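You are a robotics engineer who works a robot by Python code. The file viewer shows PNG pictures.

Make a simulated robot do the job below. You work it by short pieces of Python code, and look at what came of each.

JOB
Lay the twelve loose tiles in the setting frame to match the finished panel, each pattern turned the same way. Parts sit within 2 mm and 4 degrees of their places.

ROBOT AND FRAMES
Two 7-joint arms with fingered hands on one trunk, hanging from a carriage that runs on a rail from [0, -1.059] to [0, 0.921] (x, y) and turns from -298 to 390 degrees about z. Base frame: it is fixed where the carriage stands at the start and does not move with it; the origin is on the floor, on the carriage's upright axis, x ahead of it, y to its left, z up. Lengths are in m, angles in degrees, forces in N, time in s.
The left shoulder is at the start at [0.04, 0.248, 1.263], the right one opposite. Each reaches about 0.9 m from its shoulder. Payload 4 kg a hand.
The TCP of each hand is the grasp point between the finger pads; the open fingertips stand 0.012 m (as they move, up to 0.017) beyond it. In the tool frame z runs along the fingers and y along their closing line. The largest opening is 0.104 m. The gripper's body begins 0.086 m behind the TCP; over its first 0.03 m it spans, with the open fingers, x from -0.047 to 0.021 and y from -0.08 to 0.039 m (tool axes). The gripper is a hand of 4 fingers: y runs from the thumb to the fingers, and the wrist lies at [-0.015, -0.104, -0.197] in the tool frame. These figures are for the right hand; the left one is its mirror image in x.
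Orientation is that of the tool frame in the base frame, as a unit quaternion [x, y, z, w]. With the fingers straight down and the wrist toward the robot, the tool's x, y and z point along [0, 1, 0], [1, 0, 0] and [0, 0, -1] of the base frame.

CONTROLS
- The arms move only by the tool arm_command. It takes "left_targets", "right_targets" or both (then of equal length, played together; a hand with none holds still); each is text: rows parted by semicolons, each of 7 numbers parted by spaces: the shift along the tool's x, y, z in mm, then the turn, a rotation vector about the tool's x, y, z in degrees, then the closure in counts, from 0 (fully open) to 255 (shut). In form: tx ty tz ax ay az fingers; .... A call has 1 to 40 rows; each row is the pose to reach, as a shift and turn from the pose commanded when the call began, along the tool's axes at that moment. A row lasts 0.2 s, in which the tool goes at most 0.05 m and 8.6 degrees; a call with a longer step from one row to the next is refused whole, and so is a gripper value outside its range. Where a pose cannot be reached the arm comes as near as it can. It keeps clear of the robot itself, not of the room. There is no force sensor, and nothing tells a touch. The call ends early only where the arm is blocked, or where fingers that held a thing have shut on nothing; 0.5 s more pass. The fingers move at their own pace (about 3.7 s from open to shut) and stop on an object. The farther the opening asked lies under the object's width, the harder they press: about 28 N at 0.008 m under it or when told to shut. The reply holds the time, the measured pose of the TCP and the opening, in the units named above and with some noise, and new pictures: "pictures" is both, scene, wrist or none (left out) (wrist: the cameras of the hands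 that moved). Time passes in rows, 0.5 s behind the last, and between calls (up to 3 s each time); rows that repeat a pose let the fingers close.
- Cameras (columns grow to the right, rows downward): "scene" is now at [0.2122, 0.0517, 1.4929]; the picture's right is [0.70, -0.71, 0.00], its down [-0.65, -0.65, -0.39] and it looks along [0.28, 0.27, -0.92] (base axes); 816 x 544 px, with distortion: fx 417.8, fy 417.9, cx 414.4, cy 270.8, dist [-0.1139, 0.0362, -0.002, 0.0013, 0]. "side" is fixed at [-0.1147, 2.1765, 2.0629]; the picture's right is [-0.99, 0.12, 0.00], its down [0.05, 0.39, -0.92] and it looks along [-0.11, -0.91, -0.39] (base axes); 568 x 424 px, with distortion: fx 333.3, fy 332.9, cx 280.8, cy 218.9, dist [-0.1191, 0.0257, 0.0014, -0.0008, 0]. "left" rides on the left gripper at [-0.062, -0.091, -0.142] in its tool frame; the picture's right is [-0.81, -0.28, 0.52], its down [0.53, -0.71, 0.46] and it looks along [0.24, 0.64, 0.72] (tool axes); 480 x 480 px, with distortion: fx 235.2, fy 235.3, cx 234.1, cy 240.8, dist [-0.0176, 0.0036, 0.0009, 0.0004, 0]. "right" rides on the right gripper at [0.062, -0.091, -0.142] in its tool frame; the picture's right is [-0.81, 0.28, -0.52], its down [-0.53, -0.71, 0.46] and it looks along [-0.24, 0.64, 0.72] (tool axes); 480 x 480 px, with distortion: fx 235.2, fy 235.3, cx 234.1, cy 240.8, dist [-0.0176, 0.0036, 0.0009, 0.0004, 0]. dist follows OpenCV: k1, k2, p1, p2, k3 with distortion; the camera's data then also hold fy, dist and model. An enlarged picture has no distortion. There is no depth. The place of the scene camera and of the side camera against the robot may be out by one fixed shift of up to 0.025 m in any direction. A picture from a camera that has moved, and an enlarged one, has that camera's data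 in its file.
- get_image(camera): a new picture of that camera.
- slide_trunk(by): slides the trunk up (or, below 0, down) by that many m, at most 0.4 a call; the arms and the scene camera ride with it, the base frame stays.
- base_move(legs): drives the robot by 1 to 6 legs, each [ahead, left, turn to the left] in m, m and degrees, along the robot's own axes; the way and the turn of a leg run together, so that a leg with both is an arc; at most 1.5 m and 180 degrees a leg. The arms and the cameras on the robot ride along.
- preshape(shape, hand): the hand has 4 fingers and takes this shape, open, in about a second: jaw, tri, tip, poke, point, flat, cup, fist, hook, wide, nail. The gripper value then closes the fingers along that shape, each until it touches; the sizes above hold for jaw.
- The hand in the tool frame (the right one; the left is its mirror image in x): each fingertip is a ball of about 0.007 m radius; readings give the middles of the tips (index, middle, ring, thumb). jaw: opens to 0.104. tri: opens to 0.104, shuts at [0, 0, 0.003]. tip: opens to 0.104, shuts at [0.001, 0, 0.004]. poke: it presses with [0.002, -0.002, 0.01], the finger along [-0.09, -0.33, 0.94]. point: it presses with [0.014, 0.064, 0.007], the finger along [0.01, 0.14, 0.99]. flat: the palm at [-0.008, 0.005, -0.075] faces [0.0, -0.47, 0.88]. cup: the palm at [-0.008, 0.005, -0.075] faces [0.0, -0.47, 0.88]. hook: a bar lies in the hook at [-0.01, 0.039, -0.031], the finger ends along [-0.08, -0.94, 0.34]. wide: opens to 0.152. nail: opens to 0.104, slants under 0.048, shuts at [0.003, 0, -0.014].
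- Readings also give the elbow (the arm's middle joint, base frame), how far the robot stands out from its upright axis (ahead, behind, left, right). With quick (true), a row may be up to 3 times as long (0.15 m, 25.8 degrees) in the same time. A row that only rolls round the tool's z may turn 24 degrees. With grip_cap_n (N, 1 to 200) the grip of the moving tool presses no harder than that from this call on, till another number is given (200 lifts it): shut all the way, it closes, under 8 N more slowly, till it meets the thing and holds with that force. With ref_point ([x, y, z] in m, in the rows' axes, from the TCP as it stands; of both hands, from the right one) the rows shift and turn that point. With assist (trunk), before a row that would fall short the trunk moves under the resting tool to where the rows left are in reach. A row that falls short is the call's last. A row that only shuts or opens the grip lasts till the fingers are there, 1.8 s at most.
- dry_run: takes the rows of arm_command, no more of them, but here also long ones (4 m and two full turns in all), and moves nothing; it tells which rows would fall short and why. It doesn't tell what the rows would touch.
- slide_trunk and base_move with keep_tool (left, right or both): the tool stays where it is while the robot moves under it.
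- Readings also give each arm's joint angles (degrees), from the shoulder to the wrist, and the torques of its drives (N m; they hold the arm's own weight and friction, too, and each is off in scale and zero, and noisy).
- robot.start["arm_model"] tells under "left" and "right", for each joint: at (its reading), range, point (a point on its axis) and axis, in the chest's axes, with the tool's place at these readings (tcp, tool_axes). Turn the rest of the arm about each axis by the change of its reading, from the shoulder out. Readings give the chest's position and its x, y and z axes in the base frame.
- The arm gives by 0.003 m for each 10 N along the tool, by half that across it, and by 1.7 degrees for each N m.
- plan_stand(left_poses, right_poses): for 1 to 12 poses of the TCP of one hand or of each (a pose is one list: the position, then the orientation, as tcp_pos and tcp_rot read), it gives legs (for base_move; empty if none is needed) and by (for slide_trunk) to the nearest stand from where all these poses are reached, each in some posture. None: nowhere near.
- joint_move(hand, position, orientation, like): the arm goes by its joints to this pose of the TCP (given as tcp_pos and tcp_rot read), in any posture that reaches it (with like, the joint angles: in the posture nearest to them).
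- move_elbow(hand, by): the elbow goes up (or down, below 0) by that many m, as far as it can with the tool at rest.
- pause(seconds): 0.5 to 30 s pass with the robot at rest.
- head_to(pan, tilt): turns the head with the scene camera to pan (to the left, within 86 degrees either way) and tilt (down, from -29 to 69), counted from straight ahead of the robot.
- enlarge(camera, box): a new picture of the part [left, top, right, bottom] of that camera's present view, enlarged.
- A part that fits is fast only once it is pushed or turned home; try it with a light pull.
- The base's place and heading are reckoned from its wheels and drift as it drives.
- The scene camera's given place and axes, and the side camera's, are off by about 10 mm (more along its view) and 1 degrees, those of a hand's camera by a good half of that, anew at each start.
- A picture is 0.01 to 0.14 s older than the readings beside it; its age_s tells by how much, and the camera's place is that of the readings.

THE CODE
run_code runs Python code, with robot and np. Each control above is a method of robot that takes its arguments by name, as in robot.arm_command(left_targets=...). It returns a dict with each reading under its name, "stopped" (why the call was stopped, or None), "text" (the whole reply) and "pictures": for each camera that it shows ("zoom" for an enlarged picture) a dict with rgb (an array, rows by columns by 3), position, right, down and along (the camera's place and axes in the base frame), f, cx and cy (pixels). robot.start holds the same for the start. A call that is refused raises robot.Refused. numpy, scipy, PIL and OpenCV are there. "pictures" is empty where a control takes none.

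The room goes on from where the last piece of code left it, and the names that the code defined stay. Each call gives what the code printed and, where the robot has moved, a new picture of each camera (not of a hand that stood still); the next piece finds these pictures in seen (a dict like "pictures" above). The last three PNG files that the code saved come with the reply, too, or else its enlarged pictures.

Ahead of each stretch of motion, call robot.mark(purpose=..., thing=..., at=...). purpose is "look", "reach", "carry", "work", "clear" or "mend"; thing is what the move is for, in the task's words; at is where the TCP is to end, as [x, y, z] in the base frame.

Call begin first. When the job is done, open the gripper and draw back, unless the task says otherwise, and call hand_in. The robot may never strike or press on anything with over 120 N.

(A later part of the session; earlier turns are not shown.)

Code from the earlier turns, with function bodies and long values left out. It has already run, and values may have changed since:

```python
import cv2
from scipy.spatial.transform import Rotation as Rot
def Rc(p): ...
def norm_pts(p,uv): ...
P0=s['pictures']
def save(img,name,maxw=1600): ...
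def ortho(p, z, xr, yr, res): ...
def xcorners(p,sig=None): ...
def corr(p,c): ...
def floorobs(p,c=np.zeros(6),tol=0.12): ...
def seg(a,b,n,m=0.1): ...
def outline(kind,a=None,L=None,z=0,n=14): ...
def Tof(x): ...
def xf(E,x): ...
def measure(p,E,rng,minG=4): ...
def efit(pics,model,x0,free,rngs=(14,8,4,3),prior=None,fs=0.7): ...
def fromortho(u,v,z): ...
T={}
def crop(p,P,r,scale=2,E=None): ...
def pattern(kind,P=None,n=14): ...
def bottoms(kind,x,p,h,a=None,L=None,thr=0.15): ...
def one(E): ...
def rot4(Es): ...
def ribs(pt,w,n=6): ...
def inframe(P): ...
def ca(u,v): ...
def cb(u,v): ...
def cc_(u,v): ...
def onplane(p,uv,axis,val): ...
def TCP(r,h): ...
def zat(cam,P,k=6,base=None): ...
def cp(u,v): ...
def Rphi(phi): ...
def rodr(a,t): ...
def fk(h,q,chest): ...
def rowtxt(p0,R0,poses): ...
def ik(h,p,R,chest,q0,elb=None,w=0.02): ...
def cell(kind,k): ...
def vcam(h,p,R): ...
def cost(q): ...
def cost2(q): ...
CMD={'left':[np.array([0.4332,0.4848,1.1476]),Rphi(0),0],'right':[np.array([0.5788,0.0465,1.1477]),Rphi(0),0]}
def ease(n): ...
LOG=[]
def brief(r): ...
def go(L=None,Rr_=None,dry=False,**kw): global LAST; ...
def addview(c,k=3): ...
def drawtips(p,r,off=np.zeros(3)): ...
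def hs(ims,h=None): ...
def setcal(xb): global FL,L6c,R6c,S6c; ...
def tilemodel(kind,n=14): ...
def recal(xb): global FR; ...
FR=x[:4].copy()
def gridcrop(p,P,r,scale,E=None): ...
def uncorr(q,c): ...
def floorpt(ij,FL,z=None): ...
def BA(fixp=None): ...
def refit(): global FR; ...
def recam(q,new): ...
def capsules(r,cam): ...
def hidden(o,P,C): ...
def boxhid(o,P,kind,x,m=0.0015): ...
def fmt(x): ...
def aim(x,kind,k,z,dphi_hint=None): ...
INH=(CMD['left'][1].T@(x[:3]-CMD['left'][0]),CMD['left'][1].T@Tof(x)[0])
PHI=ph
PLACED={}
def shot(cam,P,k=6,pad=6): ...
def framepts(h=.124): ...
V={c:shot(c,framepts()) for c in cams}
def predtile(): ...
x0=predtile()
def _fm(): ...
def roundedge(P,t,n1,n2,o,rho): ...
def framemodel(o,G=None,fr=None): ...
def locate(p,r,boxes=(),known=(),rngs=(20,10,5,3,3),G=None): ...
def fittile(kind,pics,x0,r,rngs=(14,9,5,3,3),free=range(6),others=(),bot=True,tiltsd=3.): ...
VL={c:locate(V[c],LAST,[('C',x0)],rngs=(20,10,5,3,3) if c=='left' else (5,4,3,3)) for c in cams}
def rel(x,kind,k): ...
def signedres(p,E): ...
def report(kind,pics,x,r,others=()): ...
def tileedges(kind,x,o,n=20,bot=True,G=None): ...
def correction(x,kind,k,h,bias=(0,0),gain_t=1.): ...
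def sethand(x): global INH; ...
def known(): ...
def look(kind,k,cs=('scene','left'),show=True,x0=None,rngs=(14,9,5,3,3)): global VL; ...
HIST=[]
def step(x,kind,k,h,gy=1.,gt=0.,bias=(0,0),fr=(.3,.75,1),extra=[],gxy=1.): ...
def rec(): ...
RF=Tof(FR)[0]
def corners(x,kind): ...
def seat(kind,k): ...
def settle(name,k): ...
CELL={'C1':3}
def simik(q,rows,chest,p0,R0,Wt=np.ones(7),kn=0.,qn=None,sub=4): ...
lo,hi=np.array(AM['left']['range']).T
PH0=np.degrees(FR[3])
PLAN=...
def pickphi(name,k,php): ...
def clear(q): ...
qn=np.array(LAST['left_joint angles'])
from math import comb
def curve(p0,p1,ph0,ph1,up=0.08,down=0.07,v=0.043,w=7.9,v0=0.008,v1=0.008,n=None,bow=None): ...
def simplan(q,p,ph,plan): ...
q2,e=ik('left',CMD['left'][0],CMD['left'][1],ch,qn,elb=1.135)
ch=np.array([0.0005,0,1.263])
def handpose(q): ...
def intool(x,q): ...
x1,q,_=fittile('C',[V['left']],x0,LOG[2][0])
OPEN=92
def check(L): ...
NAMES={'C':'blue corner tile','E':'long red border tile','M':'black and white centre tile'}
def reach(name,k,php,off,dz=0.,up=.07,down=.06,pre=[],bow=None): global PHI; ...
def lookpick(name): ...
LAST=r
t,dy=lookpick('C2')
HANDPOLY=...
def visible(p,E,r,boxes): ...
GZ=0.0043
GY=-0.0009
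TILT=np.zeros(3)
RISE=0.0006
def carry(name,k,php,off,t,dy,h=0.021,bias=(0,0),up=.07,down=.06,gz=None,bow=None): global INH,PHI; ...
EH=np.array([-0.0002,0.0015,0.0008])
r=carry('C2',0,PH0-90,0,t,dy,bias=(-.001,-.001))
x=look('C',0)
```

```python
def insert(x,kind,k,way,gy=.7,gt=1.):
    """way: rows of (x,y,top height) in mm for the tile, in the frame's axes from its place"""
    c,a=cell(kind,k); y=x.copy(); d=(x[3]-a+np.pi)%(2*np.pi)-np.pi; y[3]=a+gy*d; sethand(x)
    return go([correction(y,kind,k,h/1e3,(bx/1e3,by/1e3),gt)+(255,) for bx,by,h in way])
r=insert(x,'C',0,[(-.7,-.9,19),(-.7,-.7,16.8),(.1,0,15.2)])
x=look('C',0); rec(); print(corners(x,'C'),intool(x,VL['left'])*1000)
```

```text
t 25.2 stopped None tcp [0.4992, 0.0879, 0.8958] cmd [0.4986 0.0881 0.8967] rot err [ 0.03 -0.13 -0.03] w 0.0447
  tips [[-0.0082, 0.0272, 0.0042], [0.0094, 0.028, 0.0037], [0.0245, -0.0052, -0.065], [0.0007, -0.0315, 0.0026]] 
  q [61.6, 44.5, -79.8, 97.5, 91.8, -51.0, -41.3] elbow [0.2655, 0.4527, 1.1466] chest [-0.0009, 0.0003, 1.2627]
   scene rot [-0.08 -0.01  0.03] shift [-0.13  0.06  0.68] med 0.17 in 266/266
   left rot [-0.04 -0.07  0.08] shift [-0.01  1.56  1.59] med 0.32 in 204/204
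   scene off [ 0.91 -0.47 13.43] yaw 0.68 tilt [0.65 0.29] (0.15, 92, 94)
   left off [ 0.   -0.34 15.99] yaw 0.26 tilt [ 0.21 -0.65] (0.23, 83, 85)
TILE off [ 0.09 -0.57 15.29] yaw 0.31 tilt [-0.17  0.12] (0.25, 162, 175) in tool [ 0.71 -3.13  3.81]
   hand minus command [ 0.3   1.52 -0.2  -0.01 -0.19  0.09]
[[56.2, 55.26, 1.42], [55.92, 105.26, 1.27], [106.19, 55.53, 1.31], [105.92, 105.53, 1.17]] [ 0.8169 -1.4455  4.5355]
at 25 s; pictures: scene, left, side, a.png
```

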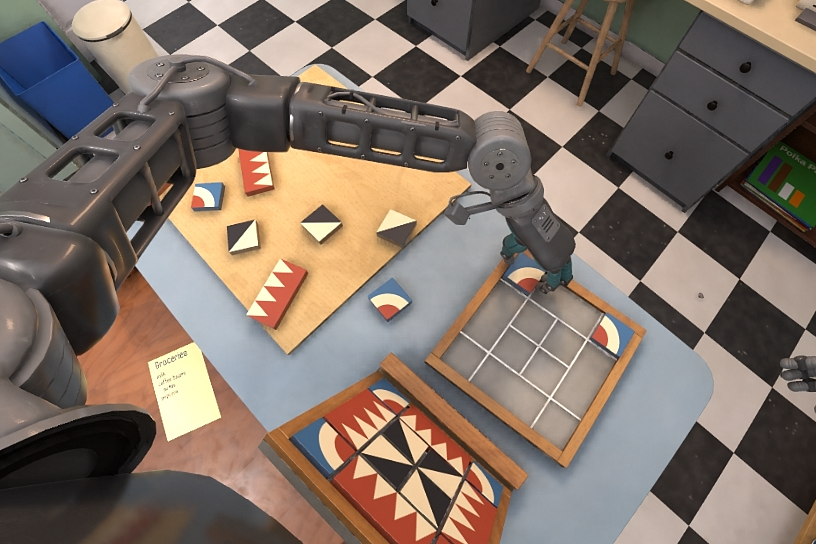

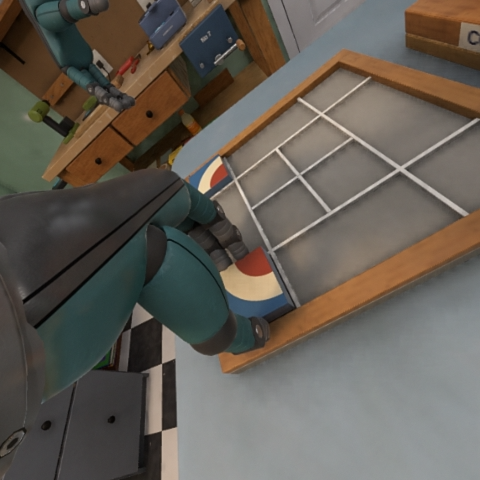

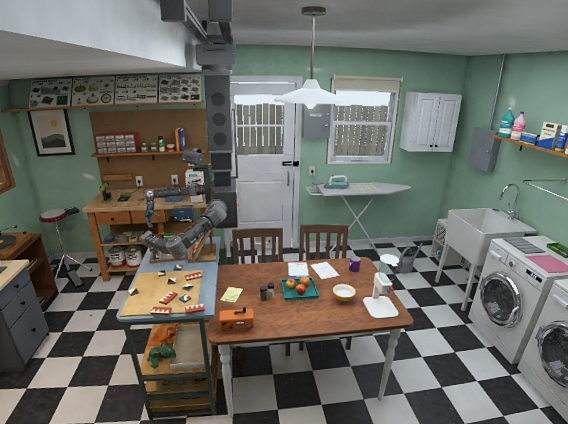

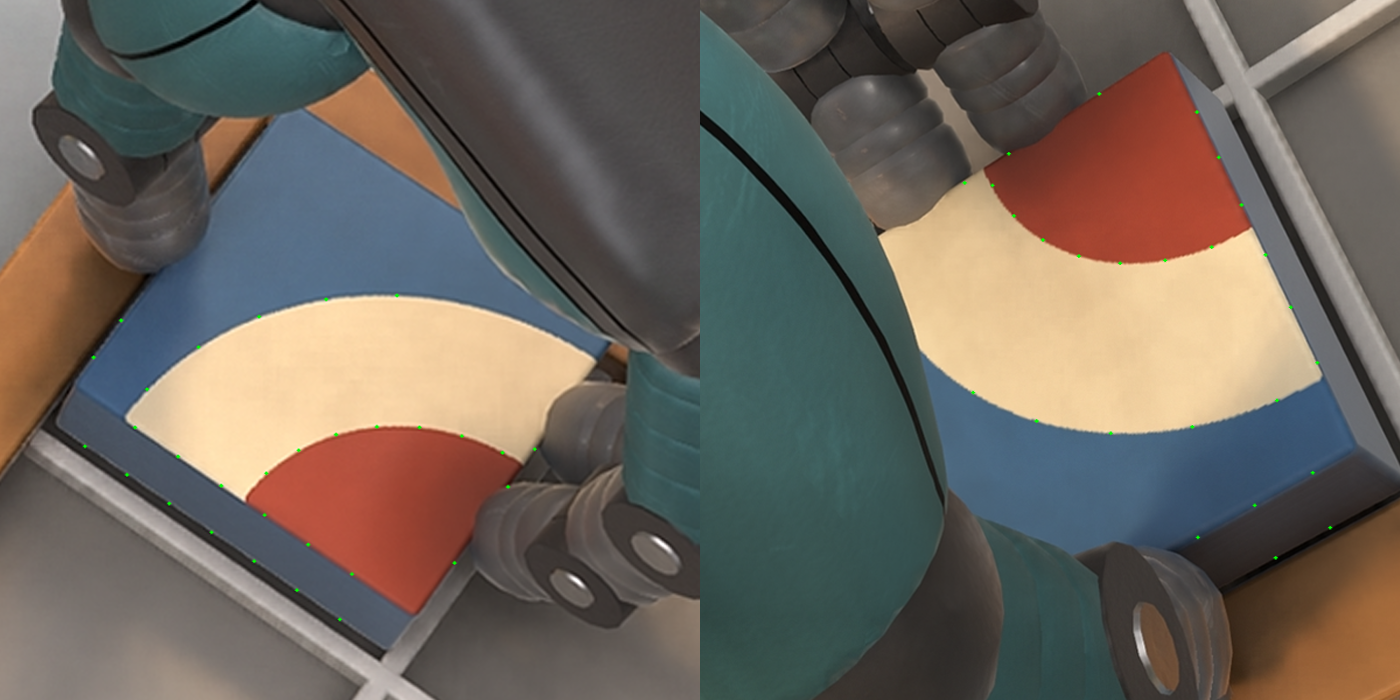

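```python
def lay(name,k,x,dx,dy,h,dyaw=0.,split=.25):
    p0,R0,_=CMD['left']; z=(x[2]-FR[2])*1e3; D=Rot.from_euler('z',dyaw,degrees=True).as_matrix(); R1_=D@R0; p0=x[:3]+D@(p0-x[:3])
    g1=p0+RF@[dx,dy,(h-z)*split]/1e3; g=p0+RF@[dx,dy,h-z]/1e3
    robot.mark(purpose='carry',thing=NAMES[name[0]],at=g.tolist())
    go([(g1,R1_,255),(g,R1_,255)]); sethand_=None
def release(name,k,g=112):
    p0,R0,_=CMD['left']; robot.mark(purpose='clear',thing=NAMES[name[0]],at=p0.tolist()); go([(p0,R0,g)]); return after(name,k)
def after(name,k,cs=('scene','left')):
    global VL
    kind=name[0]; x0=seat(kind,k); PLACED.pop(name,None)
    VL={c:locate(shot(c,framepts()),LAST,[(kind,x0)],known(),rngs=(20,10,5,3,3) if c=='left' else (5,4,3,3)) for c in cs}
    x,q,Es=fittile(kind,[VL[c] for c in cs],x0,LAST,bot=False,others=known(),rngs=(12,8,5,3,3)); print(name,'RESTS',rel(x,kind,k),q)
    save(hs([crop(VL[c],x0[:3],(rr:=(300 if c=='left' else 170)*(1.5 if kind=='E' else 1)),350/rr,E[::3]) for c,E in zip(cs,Es)]),'a.png',1900)
    PLACED[name]=x; CELL[name]=k; return x
sethand(x); lay('C2',0,x,0,.6,12.8)
x=look('C',0,show=False); rec(); print(corners(x,'C'),intool(x,VL['left'])*1000)
if np.degrees(np.abs(x[4:6])).max()<1 and x[2]-FR[2]<.014: x=release('C2',0)
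```

```text
t 25.7 stopped None tcp [0.4984, 0.089, 0.8947] cmd [0.4985 0.0887 0.8942] rot err [ 0.03 -0.13 -0.03] w 0.0447
  tips [[-0.0082, 0.0272, 0.0042], [0.0094, 0.028, 0.0037], [0.0245, -0.0052, -0.065], [0.0007, -0.0315, 0.0026]] 
  q [61.4, 44.7, -79.9, 97.6, 91.8, -50.9, -41.4] elbow [0.2617, 0.4534, 1.1499] chest [-0.0009, 0.0003, 1.2627]
   scene rot [-0.08 -0.01  0.03] shift [-0.13  0.04  0.65] med 0.16 in 265/265
   left rot [ 0.04 -0.1   0.06] shift [-0.11  1.11  0.69] med 0.31 in 206/206
   scene off [-0.49  0.42 12.9 ] yaw 0.35 tilt [ 0.16 -0.09] (0.12, 91, 92)
   left off [-1.01  0.54 14.25] yaw 0.35 tilt [ 0.  -0.6] (0.25, 75, 85)
TILE off [-0.94  0.38 13.91] yaw 0.30 tilt [-0.17 -0.3 ] (0.18, 164, 173) in tool [ 0.35 -2.9   4.09]
   hand minus command [-0.81  1.83  0.81  0.   -0.16  0.1 ]
[[55.26, 56.21, -0.14], [55.0, 106.21, -0.29], [105.26, 56.47, 0.12], [105.0, 106.47, -0.03]] [ 0.8594 -1.3651  4.4379]
t 27.0 stopped None tcp [0.4992, 0.0892, 0.894] cmd [0.4985 0.0887 0.8942] rot err [ 0.03 -0.13 -0.03] w 0.0606
  tips [[-0.0082, 0.0351, 0.0044], [0.0084, 0.0366, 0.0037], [0.0252, -0.0069, -0.0553], [-0.0003, -0.0402, 0.0035]] 
  q [61.3, 44.6, -79.9, 97.5, 91.7, -50.9, -41.4] elbow [0.2641, 0.452, 1.1467] chest [-0.0009, 0.0003, 1.2627]
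C2 RESTS off [-0.04 -0.11 10.13] yaw 0.59 tilt [ 0.14 -0.26] (0.18, 138, 142)
at 27 s; pictures: scene, left, side, a.png
```

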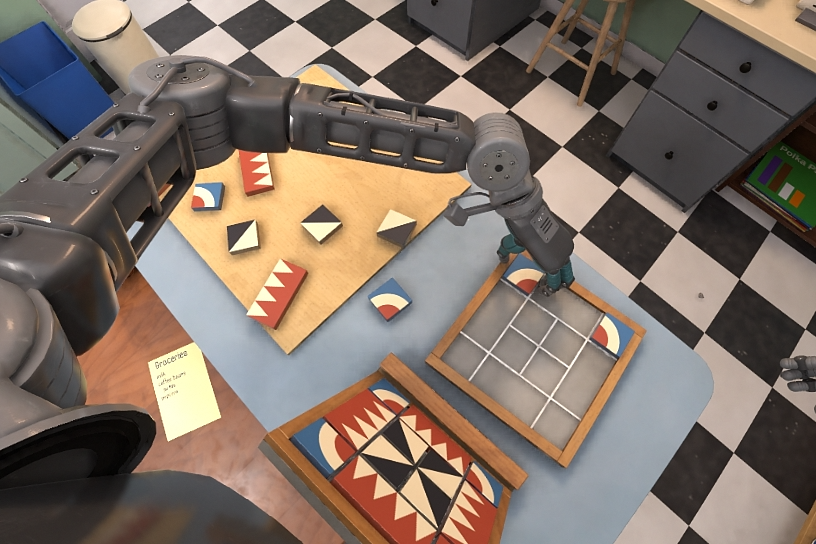

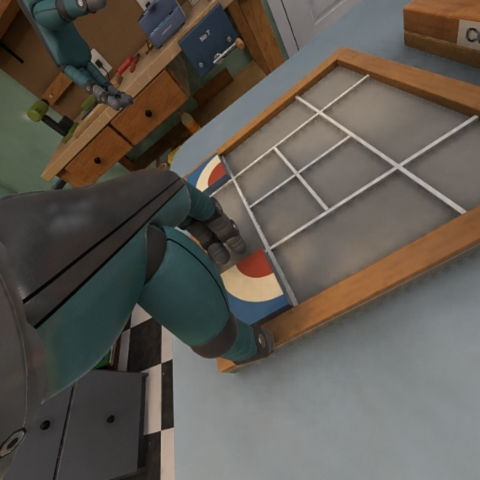

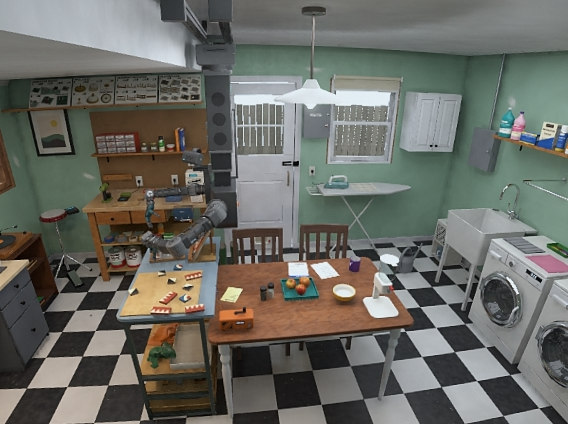

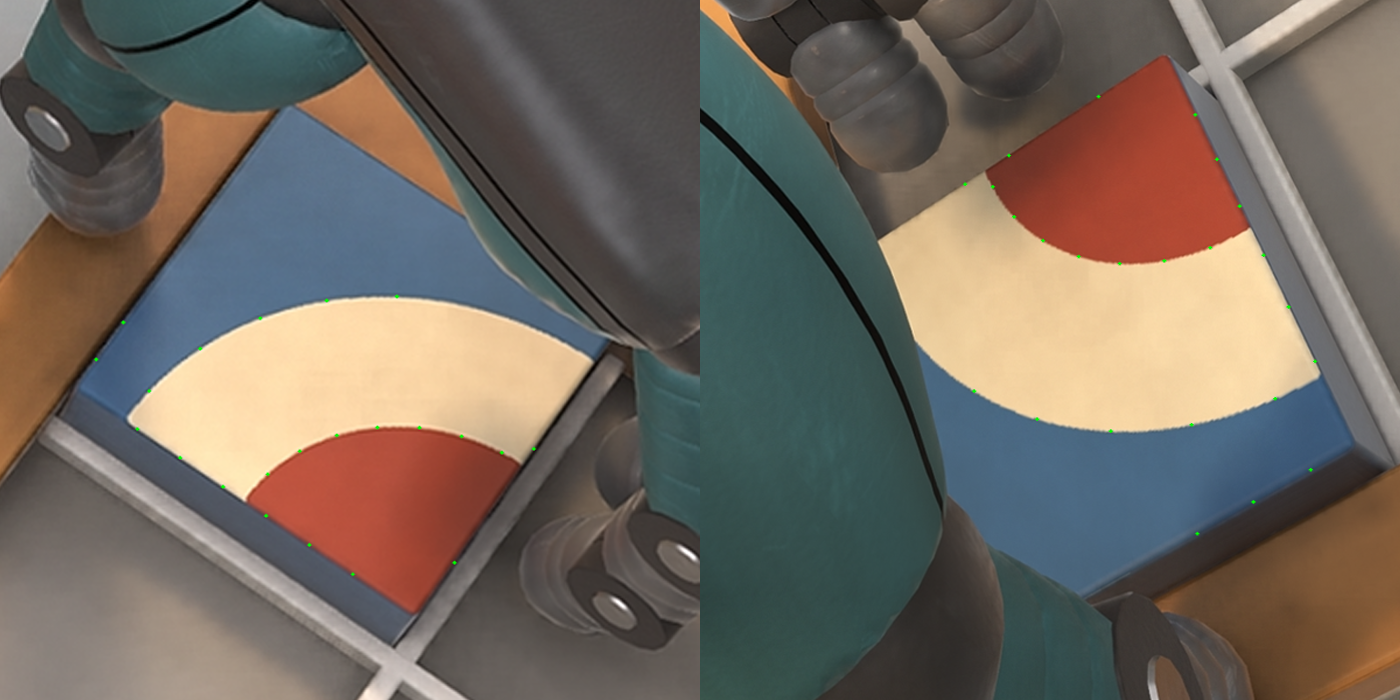

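```python
ROWS={}
_go=go
def go(L=None,Rr_=None,dry=False,**kw):
    if not dry and L: ROWS[len(LOG)]=L
    return _go(L,Rr_,dry,**kw)
for h0,h1 in zip(HIST[:-1],HIST[1:]):
    if h1['i']-h0['i']!=1: continue
    q=np.array(h0['q']); t,Rq,pts,ax=fk('left',q,ch); J=np.vstack([np.cross(ax,t-pts).T,ax.T])
    dc=np.r_[h1['cmd'][0]-h0['cmd'][0],Rot.from_matrix(h1['cmd'][1]@h0['cmd'][1].T).as_rotvec()]; de=h1['e']-h0['e']; de=np.r_[de[:3]/1e3,np.radians(de[3:])]
    dqm=np.array(h1['q'])-q; m=J@np.radians(dqm)
    print('cmd',(dc[:3]*1e3).round(2),'err',(de[:3]*1e3).round(2),np.degrees(de[3:]).round(2),'by joints err',((m-dc)[:3]*1e3).round(2))
    print('   dq cmd',np.degrees(np.linalg.pinv(J)@dc).round(2),' dq err',np.degrees(np.linalg.pinv(J)@de).round(2),' read',dqm.round(1),LOG[h1['i']-1][0]['left_joint torques'])
print([l[0]['clock'] for l in LOG])
```

```text
cmd [-1.19 -0.13  1.  ] err [-0.36  0.16 -0.28] [0.04 0.04 0.03] by joints err [-0.35  0.87 -1.17]
   dq cmd [-0.05  0.1  -0.01  0.37 -0.07 -0.11  0.26]  dq err [-0.04  0.03 -0.02  0.06 -0.04 -0.02  0.08]  read [-0.1  0.2 -0.1  0.4 -0.1 -0.1  0.3] [15.8, -2.17, 6.56, 6.51, 0.24, 0.56, 0.16]
cmd [ 1.67 -0.52 -0.8 ] err [-0.04  0.32  0.1 ] [ 0.01  0.02 -0.02] by joints err [0.52 0.44 1.1 ]
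   dq cmd [ 0.14 -0.22  0.   -0.55  0.07  0.11 -0.28]  dq err [ 0.    0.03  0.01  0.03  0.04 -0.05 -0.01]  read [ 0.2 -0.2  0.1 -0.5  0.1  0.  -0.3] [16.35, -3.11, 6.87, 5.9, 0.27, 0.67, 0.06]
cmd [ 0.03 -0.3  -1.  ] err [ 0.08 -0.36  0.34] [-0.1  -0.1   0.05] by joints err [-1.18 -1.46 -0.5 ]
   dq cmd [-0.04 -0.06 -0.04 -0.13 -0.03  0.11 -0.08]  dq err [-0.05  0.02  0.02  0.11 -0.06  0.11  0.05]  read [-0.2 -0.1 -0.1  0.  -0.1  0.3  0. ] [14.35, -2.42, 5.78, 6.12, 0.24, 0.37, 0.16]
cmd [ 0.67 -0.24 -4.03] err [ 0.1  -0.58  0.1 ] [-0.03 -0.08  0.25] by joints err [ 0.19 -1.05  0.05]
   dq cmd [-0.73  0.37  0.04  0.29 -0.42  1.45 -1.05]  dq err [ 0.    0.02 -0.04  0.14 -0.26  0.21  0.41]  read [-0.8  0.3  0.1  0.4 -0.8  1.6 -0.6] [15.31, 1.44, 9.81, 3.39, 0.33, 0.55, 0.17]
cmd [-0.07  0.6  -2.49] err [-1.11  0.31  1.01] [0.02 0.03 0.  ] by joints err [-1.46  0.81  0.28]
   dq cmd [-0.21 -0.01 -0.07 -0.18 -0.01  0.19 -0.26]  dq err [ 0.05  0.19  0.    0.32 -0.04 -0.06  0.21]  read [-0.2  0.2 -0.1  0.1  0.   0.1 -0.1] [15.49, 1.07, 9.25, 3.09, 0.19, 0.57, 0.09]
[4.6, 7.1, 10.7, 11.4, 12.4, 13.1, 13.7, 15.2, 18.1, 21.8, 24.2, 25.2, 25.7, 27.0]
at 27 s; pictures: none, as the robot has not moved
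```

```python
TILT=np.radians([0.75,-0.9,0]); GZ=0.0040
r=reach('C3',1,PH0-90,0)
t,dy=lookpick('C3')
```

```text
18 rows; every row is in reach | panel 0.062 table 0.044 aerial 0.244 right 0.27 lim 14 [  62.   50.  -88.  110.   97. -100. -124.]
t 31.1 stopped None tcp [0.3255, 0.2158, 0.8761] cmd [0.3264 0.2145 0.8763] rot err [ 0.09  0.08 -0.22] w 0.0659
  tips [[-0.0098, 0.0401, 0.0043], [0.0082, 0.0404, 0.0043], [0.0252, -0.0069, -0.0553], [-0.0001, -0.0409, 0.0028]] 
  q [61.9, 50.4, -87.7, 110.6, 96.7, -99.9, -124.4] elbow [0.2471, 0.4827, 1.1557] chest [-0.0009, 0.0004, 1.2623]
left [322.77 213.68 870.94] yaw -5.77 tilt [0. 0.] (0.19, 65, 65) 
scene [327.47 216.58 873.06] yaw -7.39 tilt [0. 0.] (0.23, 24, 27) 
in tool [2.65 0.92 3.99] yaw 0.39 implied hand-cmd [1.49 3.97 0.8 ]
at 31 s; pictures: scene, left, side, a.png
```

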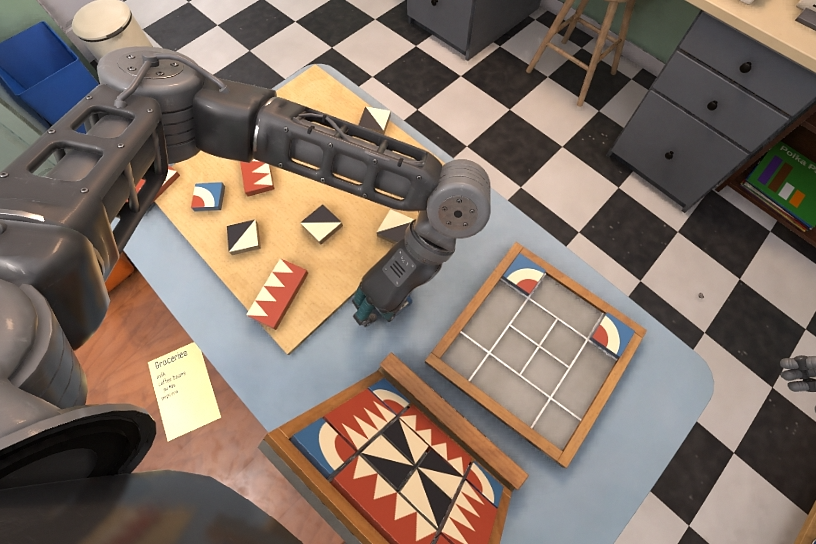

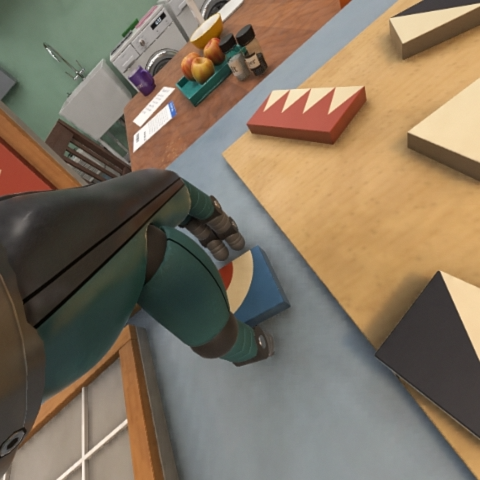

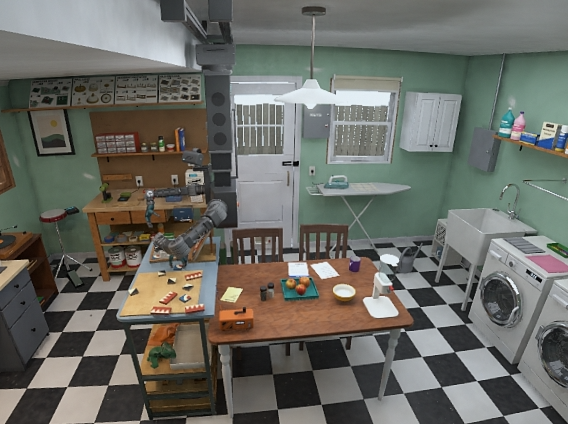

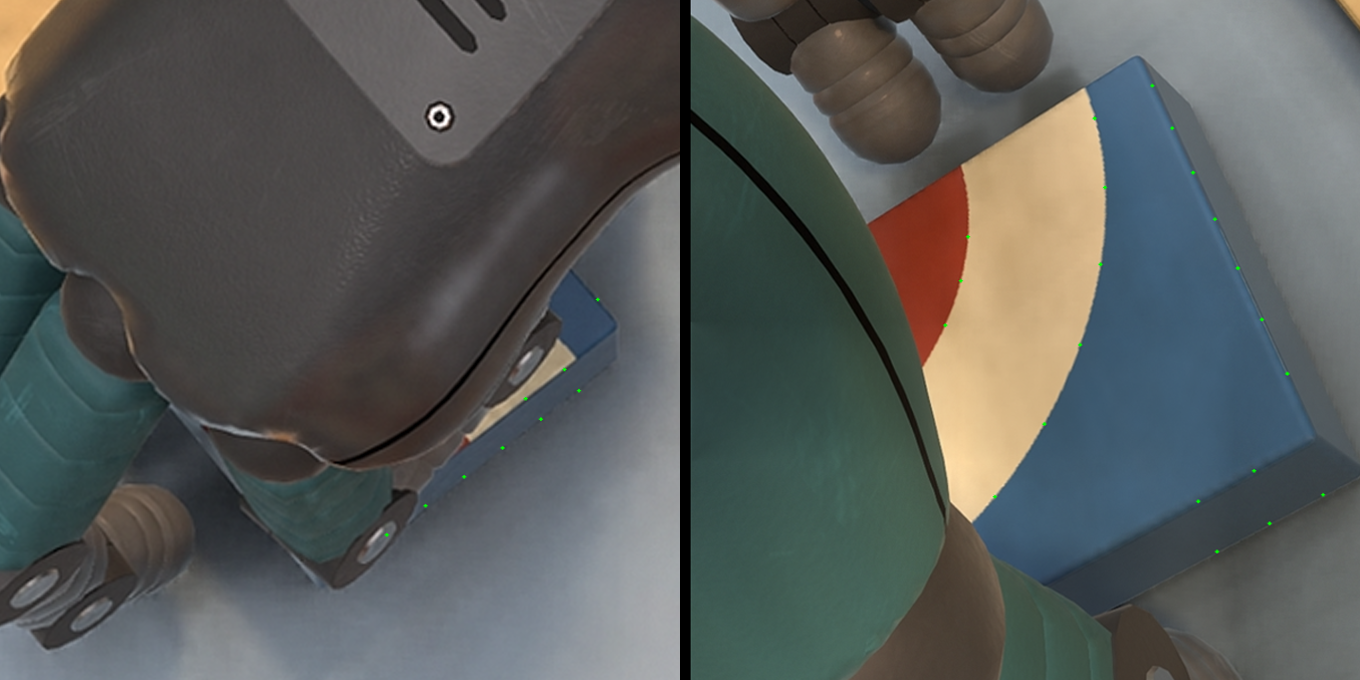

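```python
def EHf(ph): return np.array([.0014,.0018,.0005])+Rphi(ph)@[-.002,-.0002,0]
EH=EHf(PH0-90)
r=carry('C3',1,PH0-90,0,t,dy,h=.0228,bias=(.001,-.0013))
x=look('C',1); rec(); print(corners(x,'C'),intool(x,VL['left'])*1000)
```

```text
t 32.9 stopped None tcp [0.3232, 0.2128, 0.876] cmd [0.3243 0.2121 0.8763] rot err [ 0.09  0.08 -0.22] w 0.044
  tips [[-0.008, 0.0293, 0.0038], [0.0083, 0.0286, 0.0041], [0.0248, -0.0072, -0.0602], [0.0001, -0.031, 0.0042]] 
  q [61.8, 50.1, -87.7, 110.8, 96.7, -99.8, -123.9] elbow [0.2476, 0.4772, 1.1537] chest [-0.0009, 0.0003, 1.2623]
gripped [323.38 214.1  873.02] yaw -5.39 tilt [-0.14 -0.36] (0.25, 76, 76) in tool [-0.73 -0.4   3.57]
18 rows; every row is in reach | panel 0.060 table 0.053 aerial 0.204 right 0.30 lim 14 [ 55.  56. -83. 128.  70. -47. -16.]
t 37.0 stopped None tcp [0.3401, 0.0705, 0.9018] cmd [0.341  0.0703 0.9025] rot err [ 0.    0.36 -0.25] w 0.0441
  tips [[-0.0088, 0.0292, 0.0038], [0.0083, 0.0286, 0.0041], [0.0252, -0.0041, -0.0662], [0.0007, -0.0312, 0.0031]] 
  q [55.0, 56.4, -83.3, 128.0, 70.6, -47.3, -16.8] elbow [0.2098, 0.5012, 1.1479] chest [-0.0009, 0.0002, 1.263]
   scene rot [-0.07 -0.01  0.02] shift [-0.32  0.02  0.55] med 0.16 in 292/298
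   left rot [ 0.08 -0.13  0.09] shift [-0.04  1.24  0.27] med 0.31 in 104/115
   scene off [ 0.58 -1.56 21.94] yaw -1.25 tilt [-0.26 -1.32] (0.19, 44, 44)
   left off [ 0.15 -1.3  22.13] yaw -1.06 tilt [-0.18 -0.95] (0.27, 77, 77)
TILE off [ 0.32 -1.51 21.72] yaw -0.98 tilt [-0.37 -1.1 ] (0.34, 112, 116) in tool [-0.96 -1.77  3.38]
   hand minus command [-1.45  1.1  -0.52 -0.08  0.26 -0.21]
[[-55.85, 53.98, 8.36], [-105.83, 54.83, 7.4], [-54.99, 103.97, 8.05], [-104.97, 104.82, 7.09]] [-0.5421 -0.8236  3.6168]
at 37 s; pictures: scene, left, side, a.png
```

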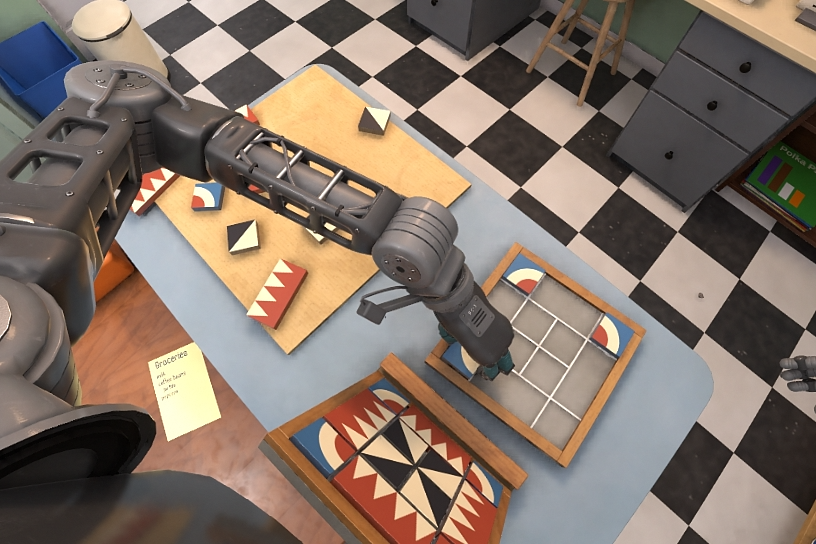

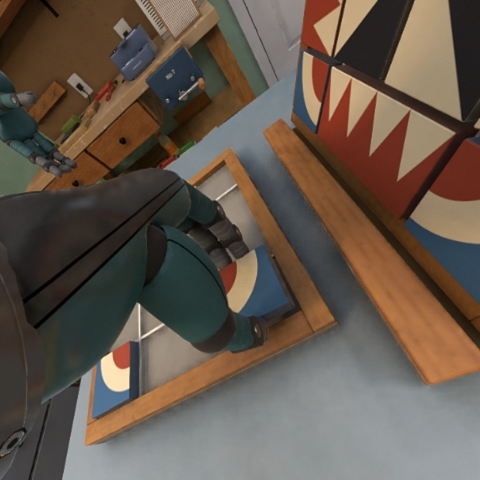

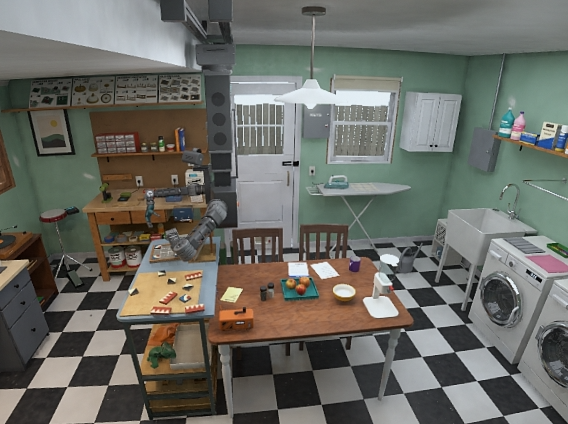

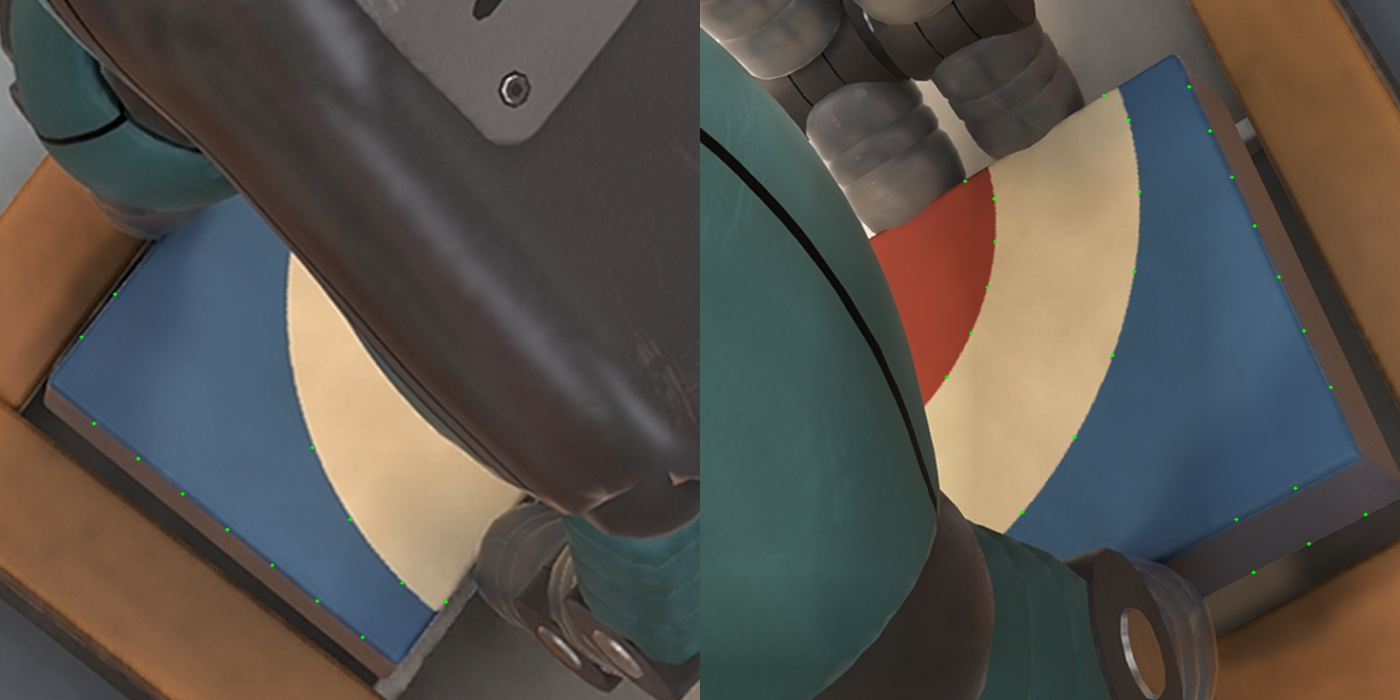

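```python
r=insert(x,'C',1,[(.6,-1.2,19.5),(.6,-.8,16.8),(0,0,15.0),(0,0,14.8)],gy=.8)
x=look('C',1); rec(); print(corners(x,'C'),intool(x,VL['left'])*1000)
```

```text
t 37.8 stopped None tcp [0.3401, 0.0704, 0.8952] cmd [0.3407 0.0718 0.8956] rot err [-0.28 -0.2  -0.  ] w 0.0446
  tips [[-0.0088, 0.0292, 0.0038], [0.0083, 0.0286, 0.0041], [0.0252, -0.0041, -0.0662], [-0.001, -0.0308, 0.004]] 
  q [54.3, 56.2, -83.5, 127.5, 70.0, -46.9, -15.9] elbow [0.2121, 0.5005, 1.142] chest [-0.0008, 0.0003, 1.263]
   scene rot [-0.05 -0.02  0.02] shift [-0.49 -0.22  0.74] med 0.19 in 289/295
   left rot [ 0.14 -0.02  0.1 ] shift [-0.07  1.34 -0.81] med 0.38 in 91/96
   scene off [-0.38 -1.05 17.63] yaw 0.57 tilt [-0.39  2.11] (0.11, 66, 66)
   left off [-0.45 -0.9  16.43] yaw 0.55 tilt [-0.52  1.41] (0.38, 79, 83)
TILE off [-0.17 -1.08 16.05] yaw 0.38 tilt [-0.64  1.74] (0.38, 129, 142) in tool [-1.38 -2.3   2.46]
   hand minus command [-1.41  0.41  0.75 -0.3  -0.16 -0.03]
[[-56.44, 54.93, 1.57], [-106.41, 54.6, 3.09], [-56.78, 104.93, 1.02], [-106.76, 104.6, 2.54]] [-0.7349 -0.4342  3.5974]
at 38 s; pictures: scene, left, side, a.png
```

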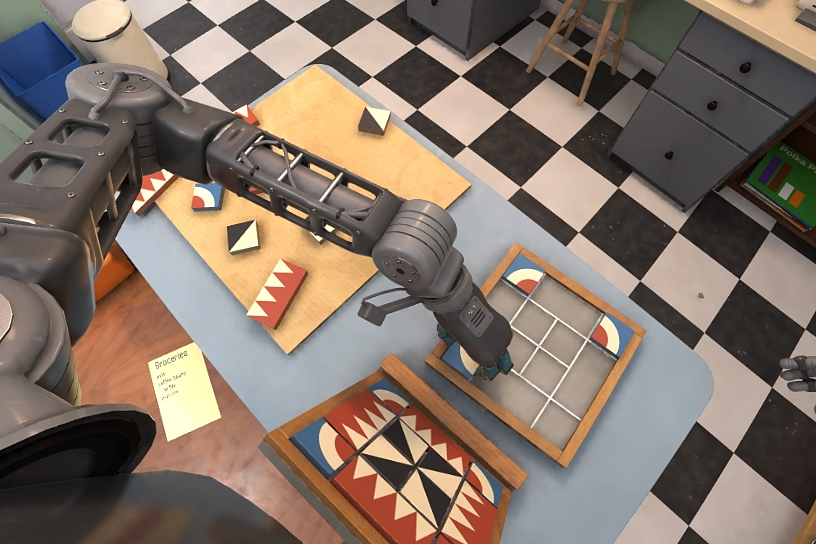

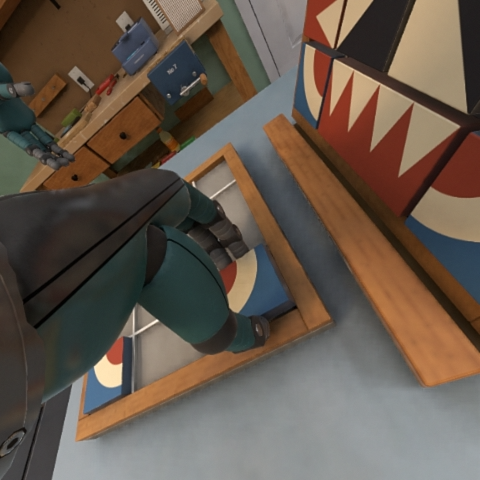

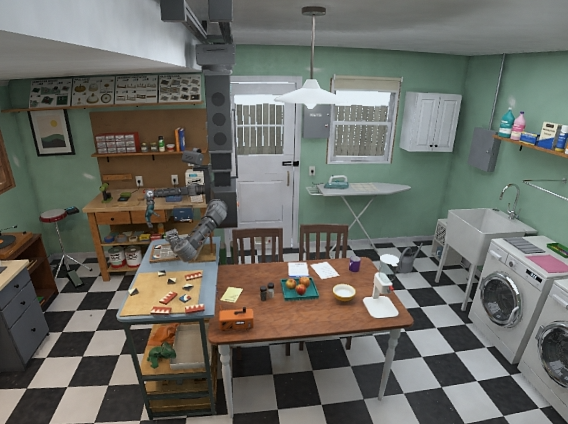

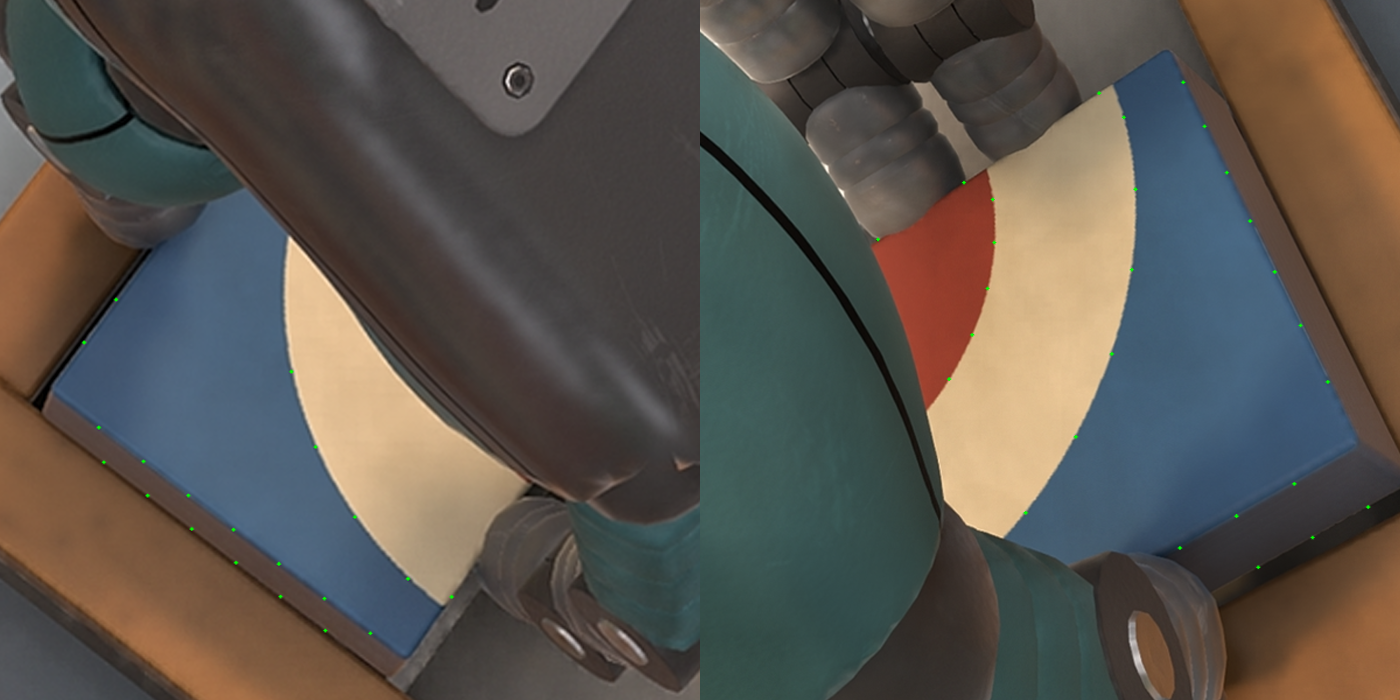

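```python
sethand(x); lay('C3',1,x,.3,.8,14.0)
x=look('C',1); rec(); print(corners(x,'C'),intool(x,VL['left'])*1000)
```

```text
t 38.5 stopped None tcp [0.3415, 0.0717, 0.894] cmd [0.3409 0.0726 0.8935] rot err [-0.28 -0.2  -0.  ] w 0.0447
  tips [[-0.0088, 0.0292, 0.0038], [0.0083, 0.0286, 0.0041], [0.0252, -0.0041, -0.0662], [-0.0015, -0.0327, 0.0027]] 
  q [54.2, 56.2, -83.5, 127.2, 70.1, -46.7, -16.3] elbow [0.2121, 0.5005, 1.142] chest [-0.0009, 0.0004, 1.263]
   scene rot [-0.05 -0.01  0.02] shift [-0.52 -0.27  0.6 ] med 0.19 in 290/294
   left rot [ 0.24 -0.29  0.11] shift [-1.01  1.1   0.86] med 0.33 in 90/94
   scene off [ 0.47 -0.23 15.86] yaw 0.83 tilt [-0.45 -1.33] (0.16, 46, 47)
   left off [ 0.46 -0.27 14.08] yaw 0.86 tilt [-0.36 -0.31] (0.23, 71, 79)
TILE off [ 0.52 -0.26 14.04] yaw 0.90 tilt [-0.31 -0.2 ] (0.47, 112, 121) in tool [-2.22 -1.99  3.27]
   hand minus command [-0.67  0.34  0.61 -0.41 -0.27 -0.08]
[[-55.04, 56.06, 0.26], [-105.03, 55.27, 0.09], [-55.82, 106.05, -0.01], [-105.82, 105.26, -0.18]] [-1.0644 -0.6103  3.4201]
at 38 s; pictures: scene, side, a.png
```

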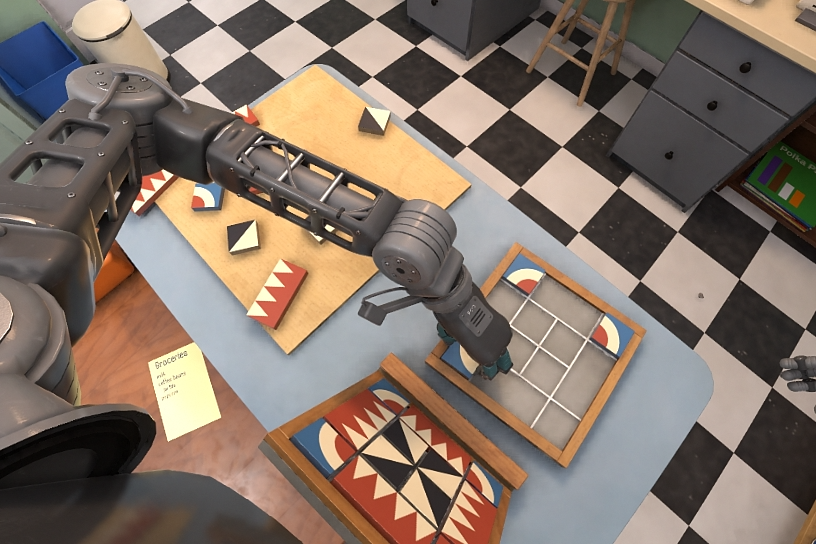

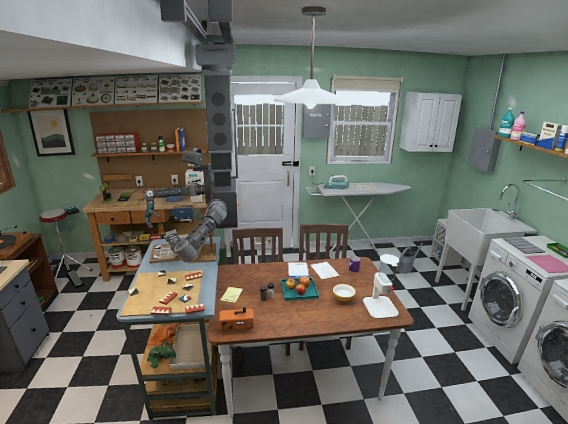

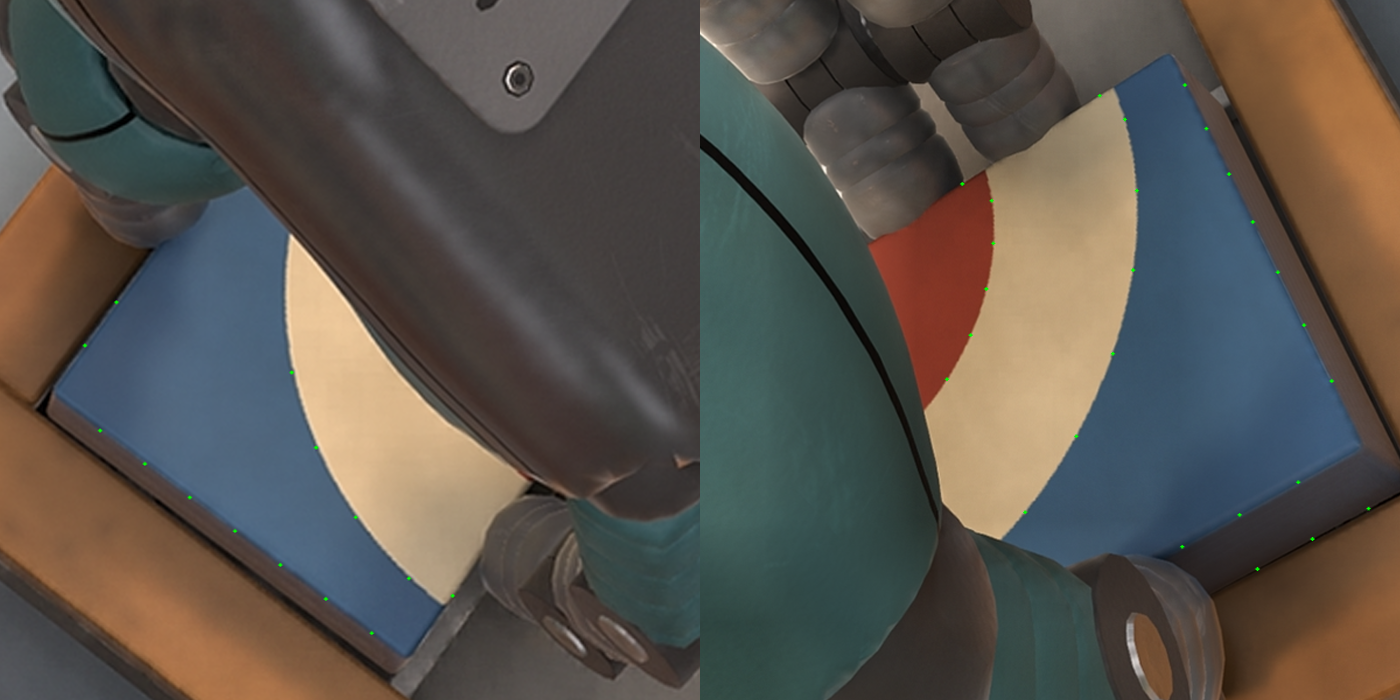

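```python
def letgo(name,k,x,dx,dy,dz,dyaw=0.,g=112):
    p0,R0,_=CMD['left']; D=Rot.from_euler('z',dyaw,degrees=True).as_matrix(); R1_=D@R0; p=x[:3]+D@(p0-x[:3])+RF@[dx,dy,dz]/1e3
    robot.mark(purpose='clear',thing=NAMES[name[0]],at=p.tolist()); go([(p,R1_,255),(p,R1_,g)]); x=after(name,k); rec(); return x
x=letgo('C3',1,x,-.25,.3,-.3,-.5)
```

```text
t 39.9 stopped None tcp [0.3415, 0.0718, 0.8939] cmd [0.3406 0.0729 0.8932] rot err [-0.17 -0.08  0.04] w 0.0585
  tips [[-0.0092, 0.0369, 0.0042], [0.0102, 0.0358, 0.0042], [0.0252, -0.0071, -0.0556], [0.0002, -0.0368, 0.0033]] 
  q [54.3, 56.1, -83.6, 127.0, 70.6, -46.9, -17.1] elbow [0.2121, 0.5005, 1.142] chest [-0.0009, 0.0003, 1.263]
C3 RESTS off [ 0.43 -0.19  9.83] yaw -0.20 tilt [-0.45  0.01] (0.24, 110, 119)
   hand minus command [-0.54  0.05  0.96 -0.28 -0.22 -0.02]
at 40 s; pictures: scene, left, side, a.png
```

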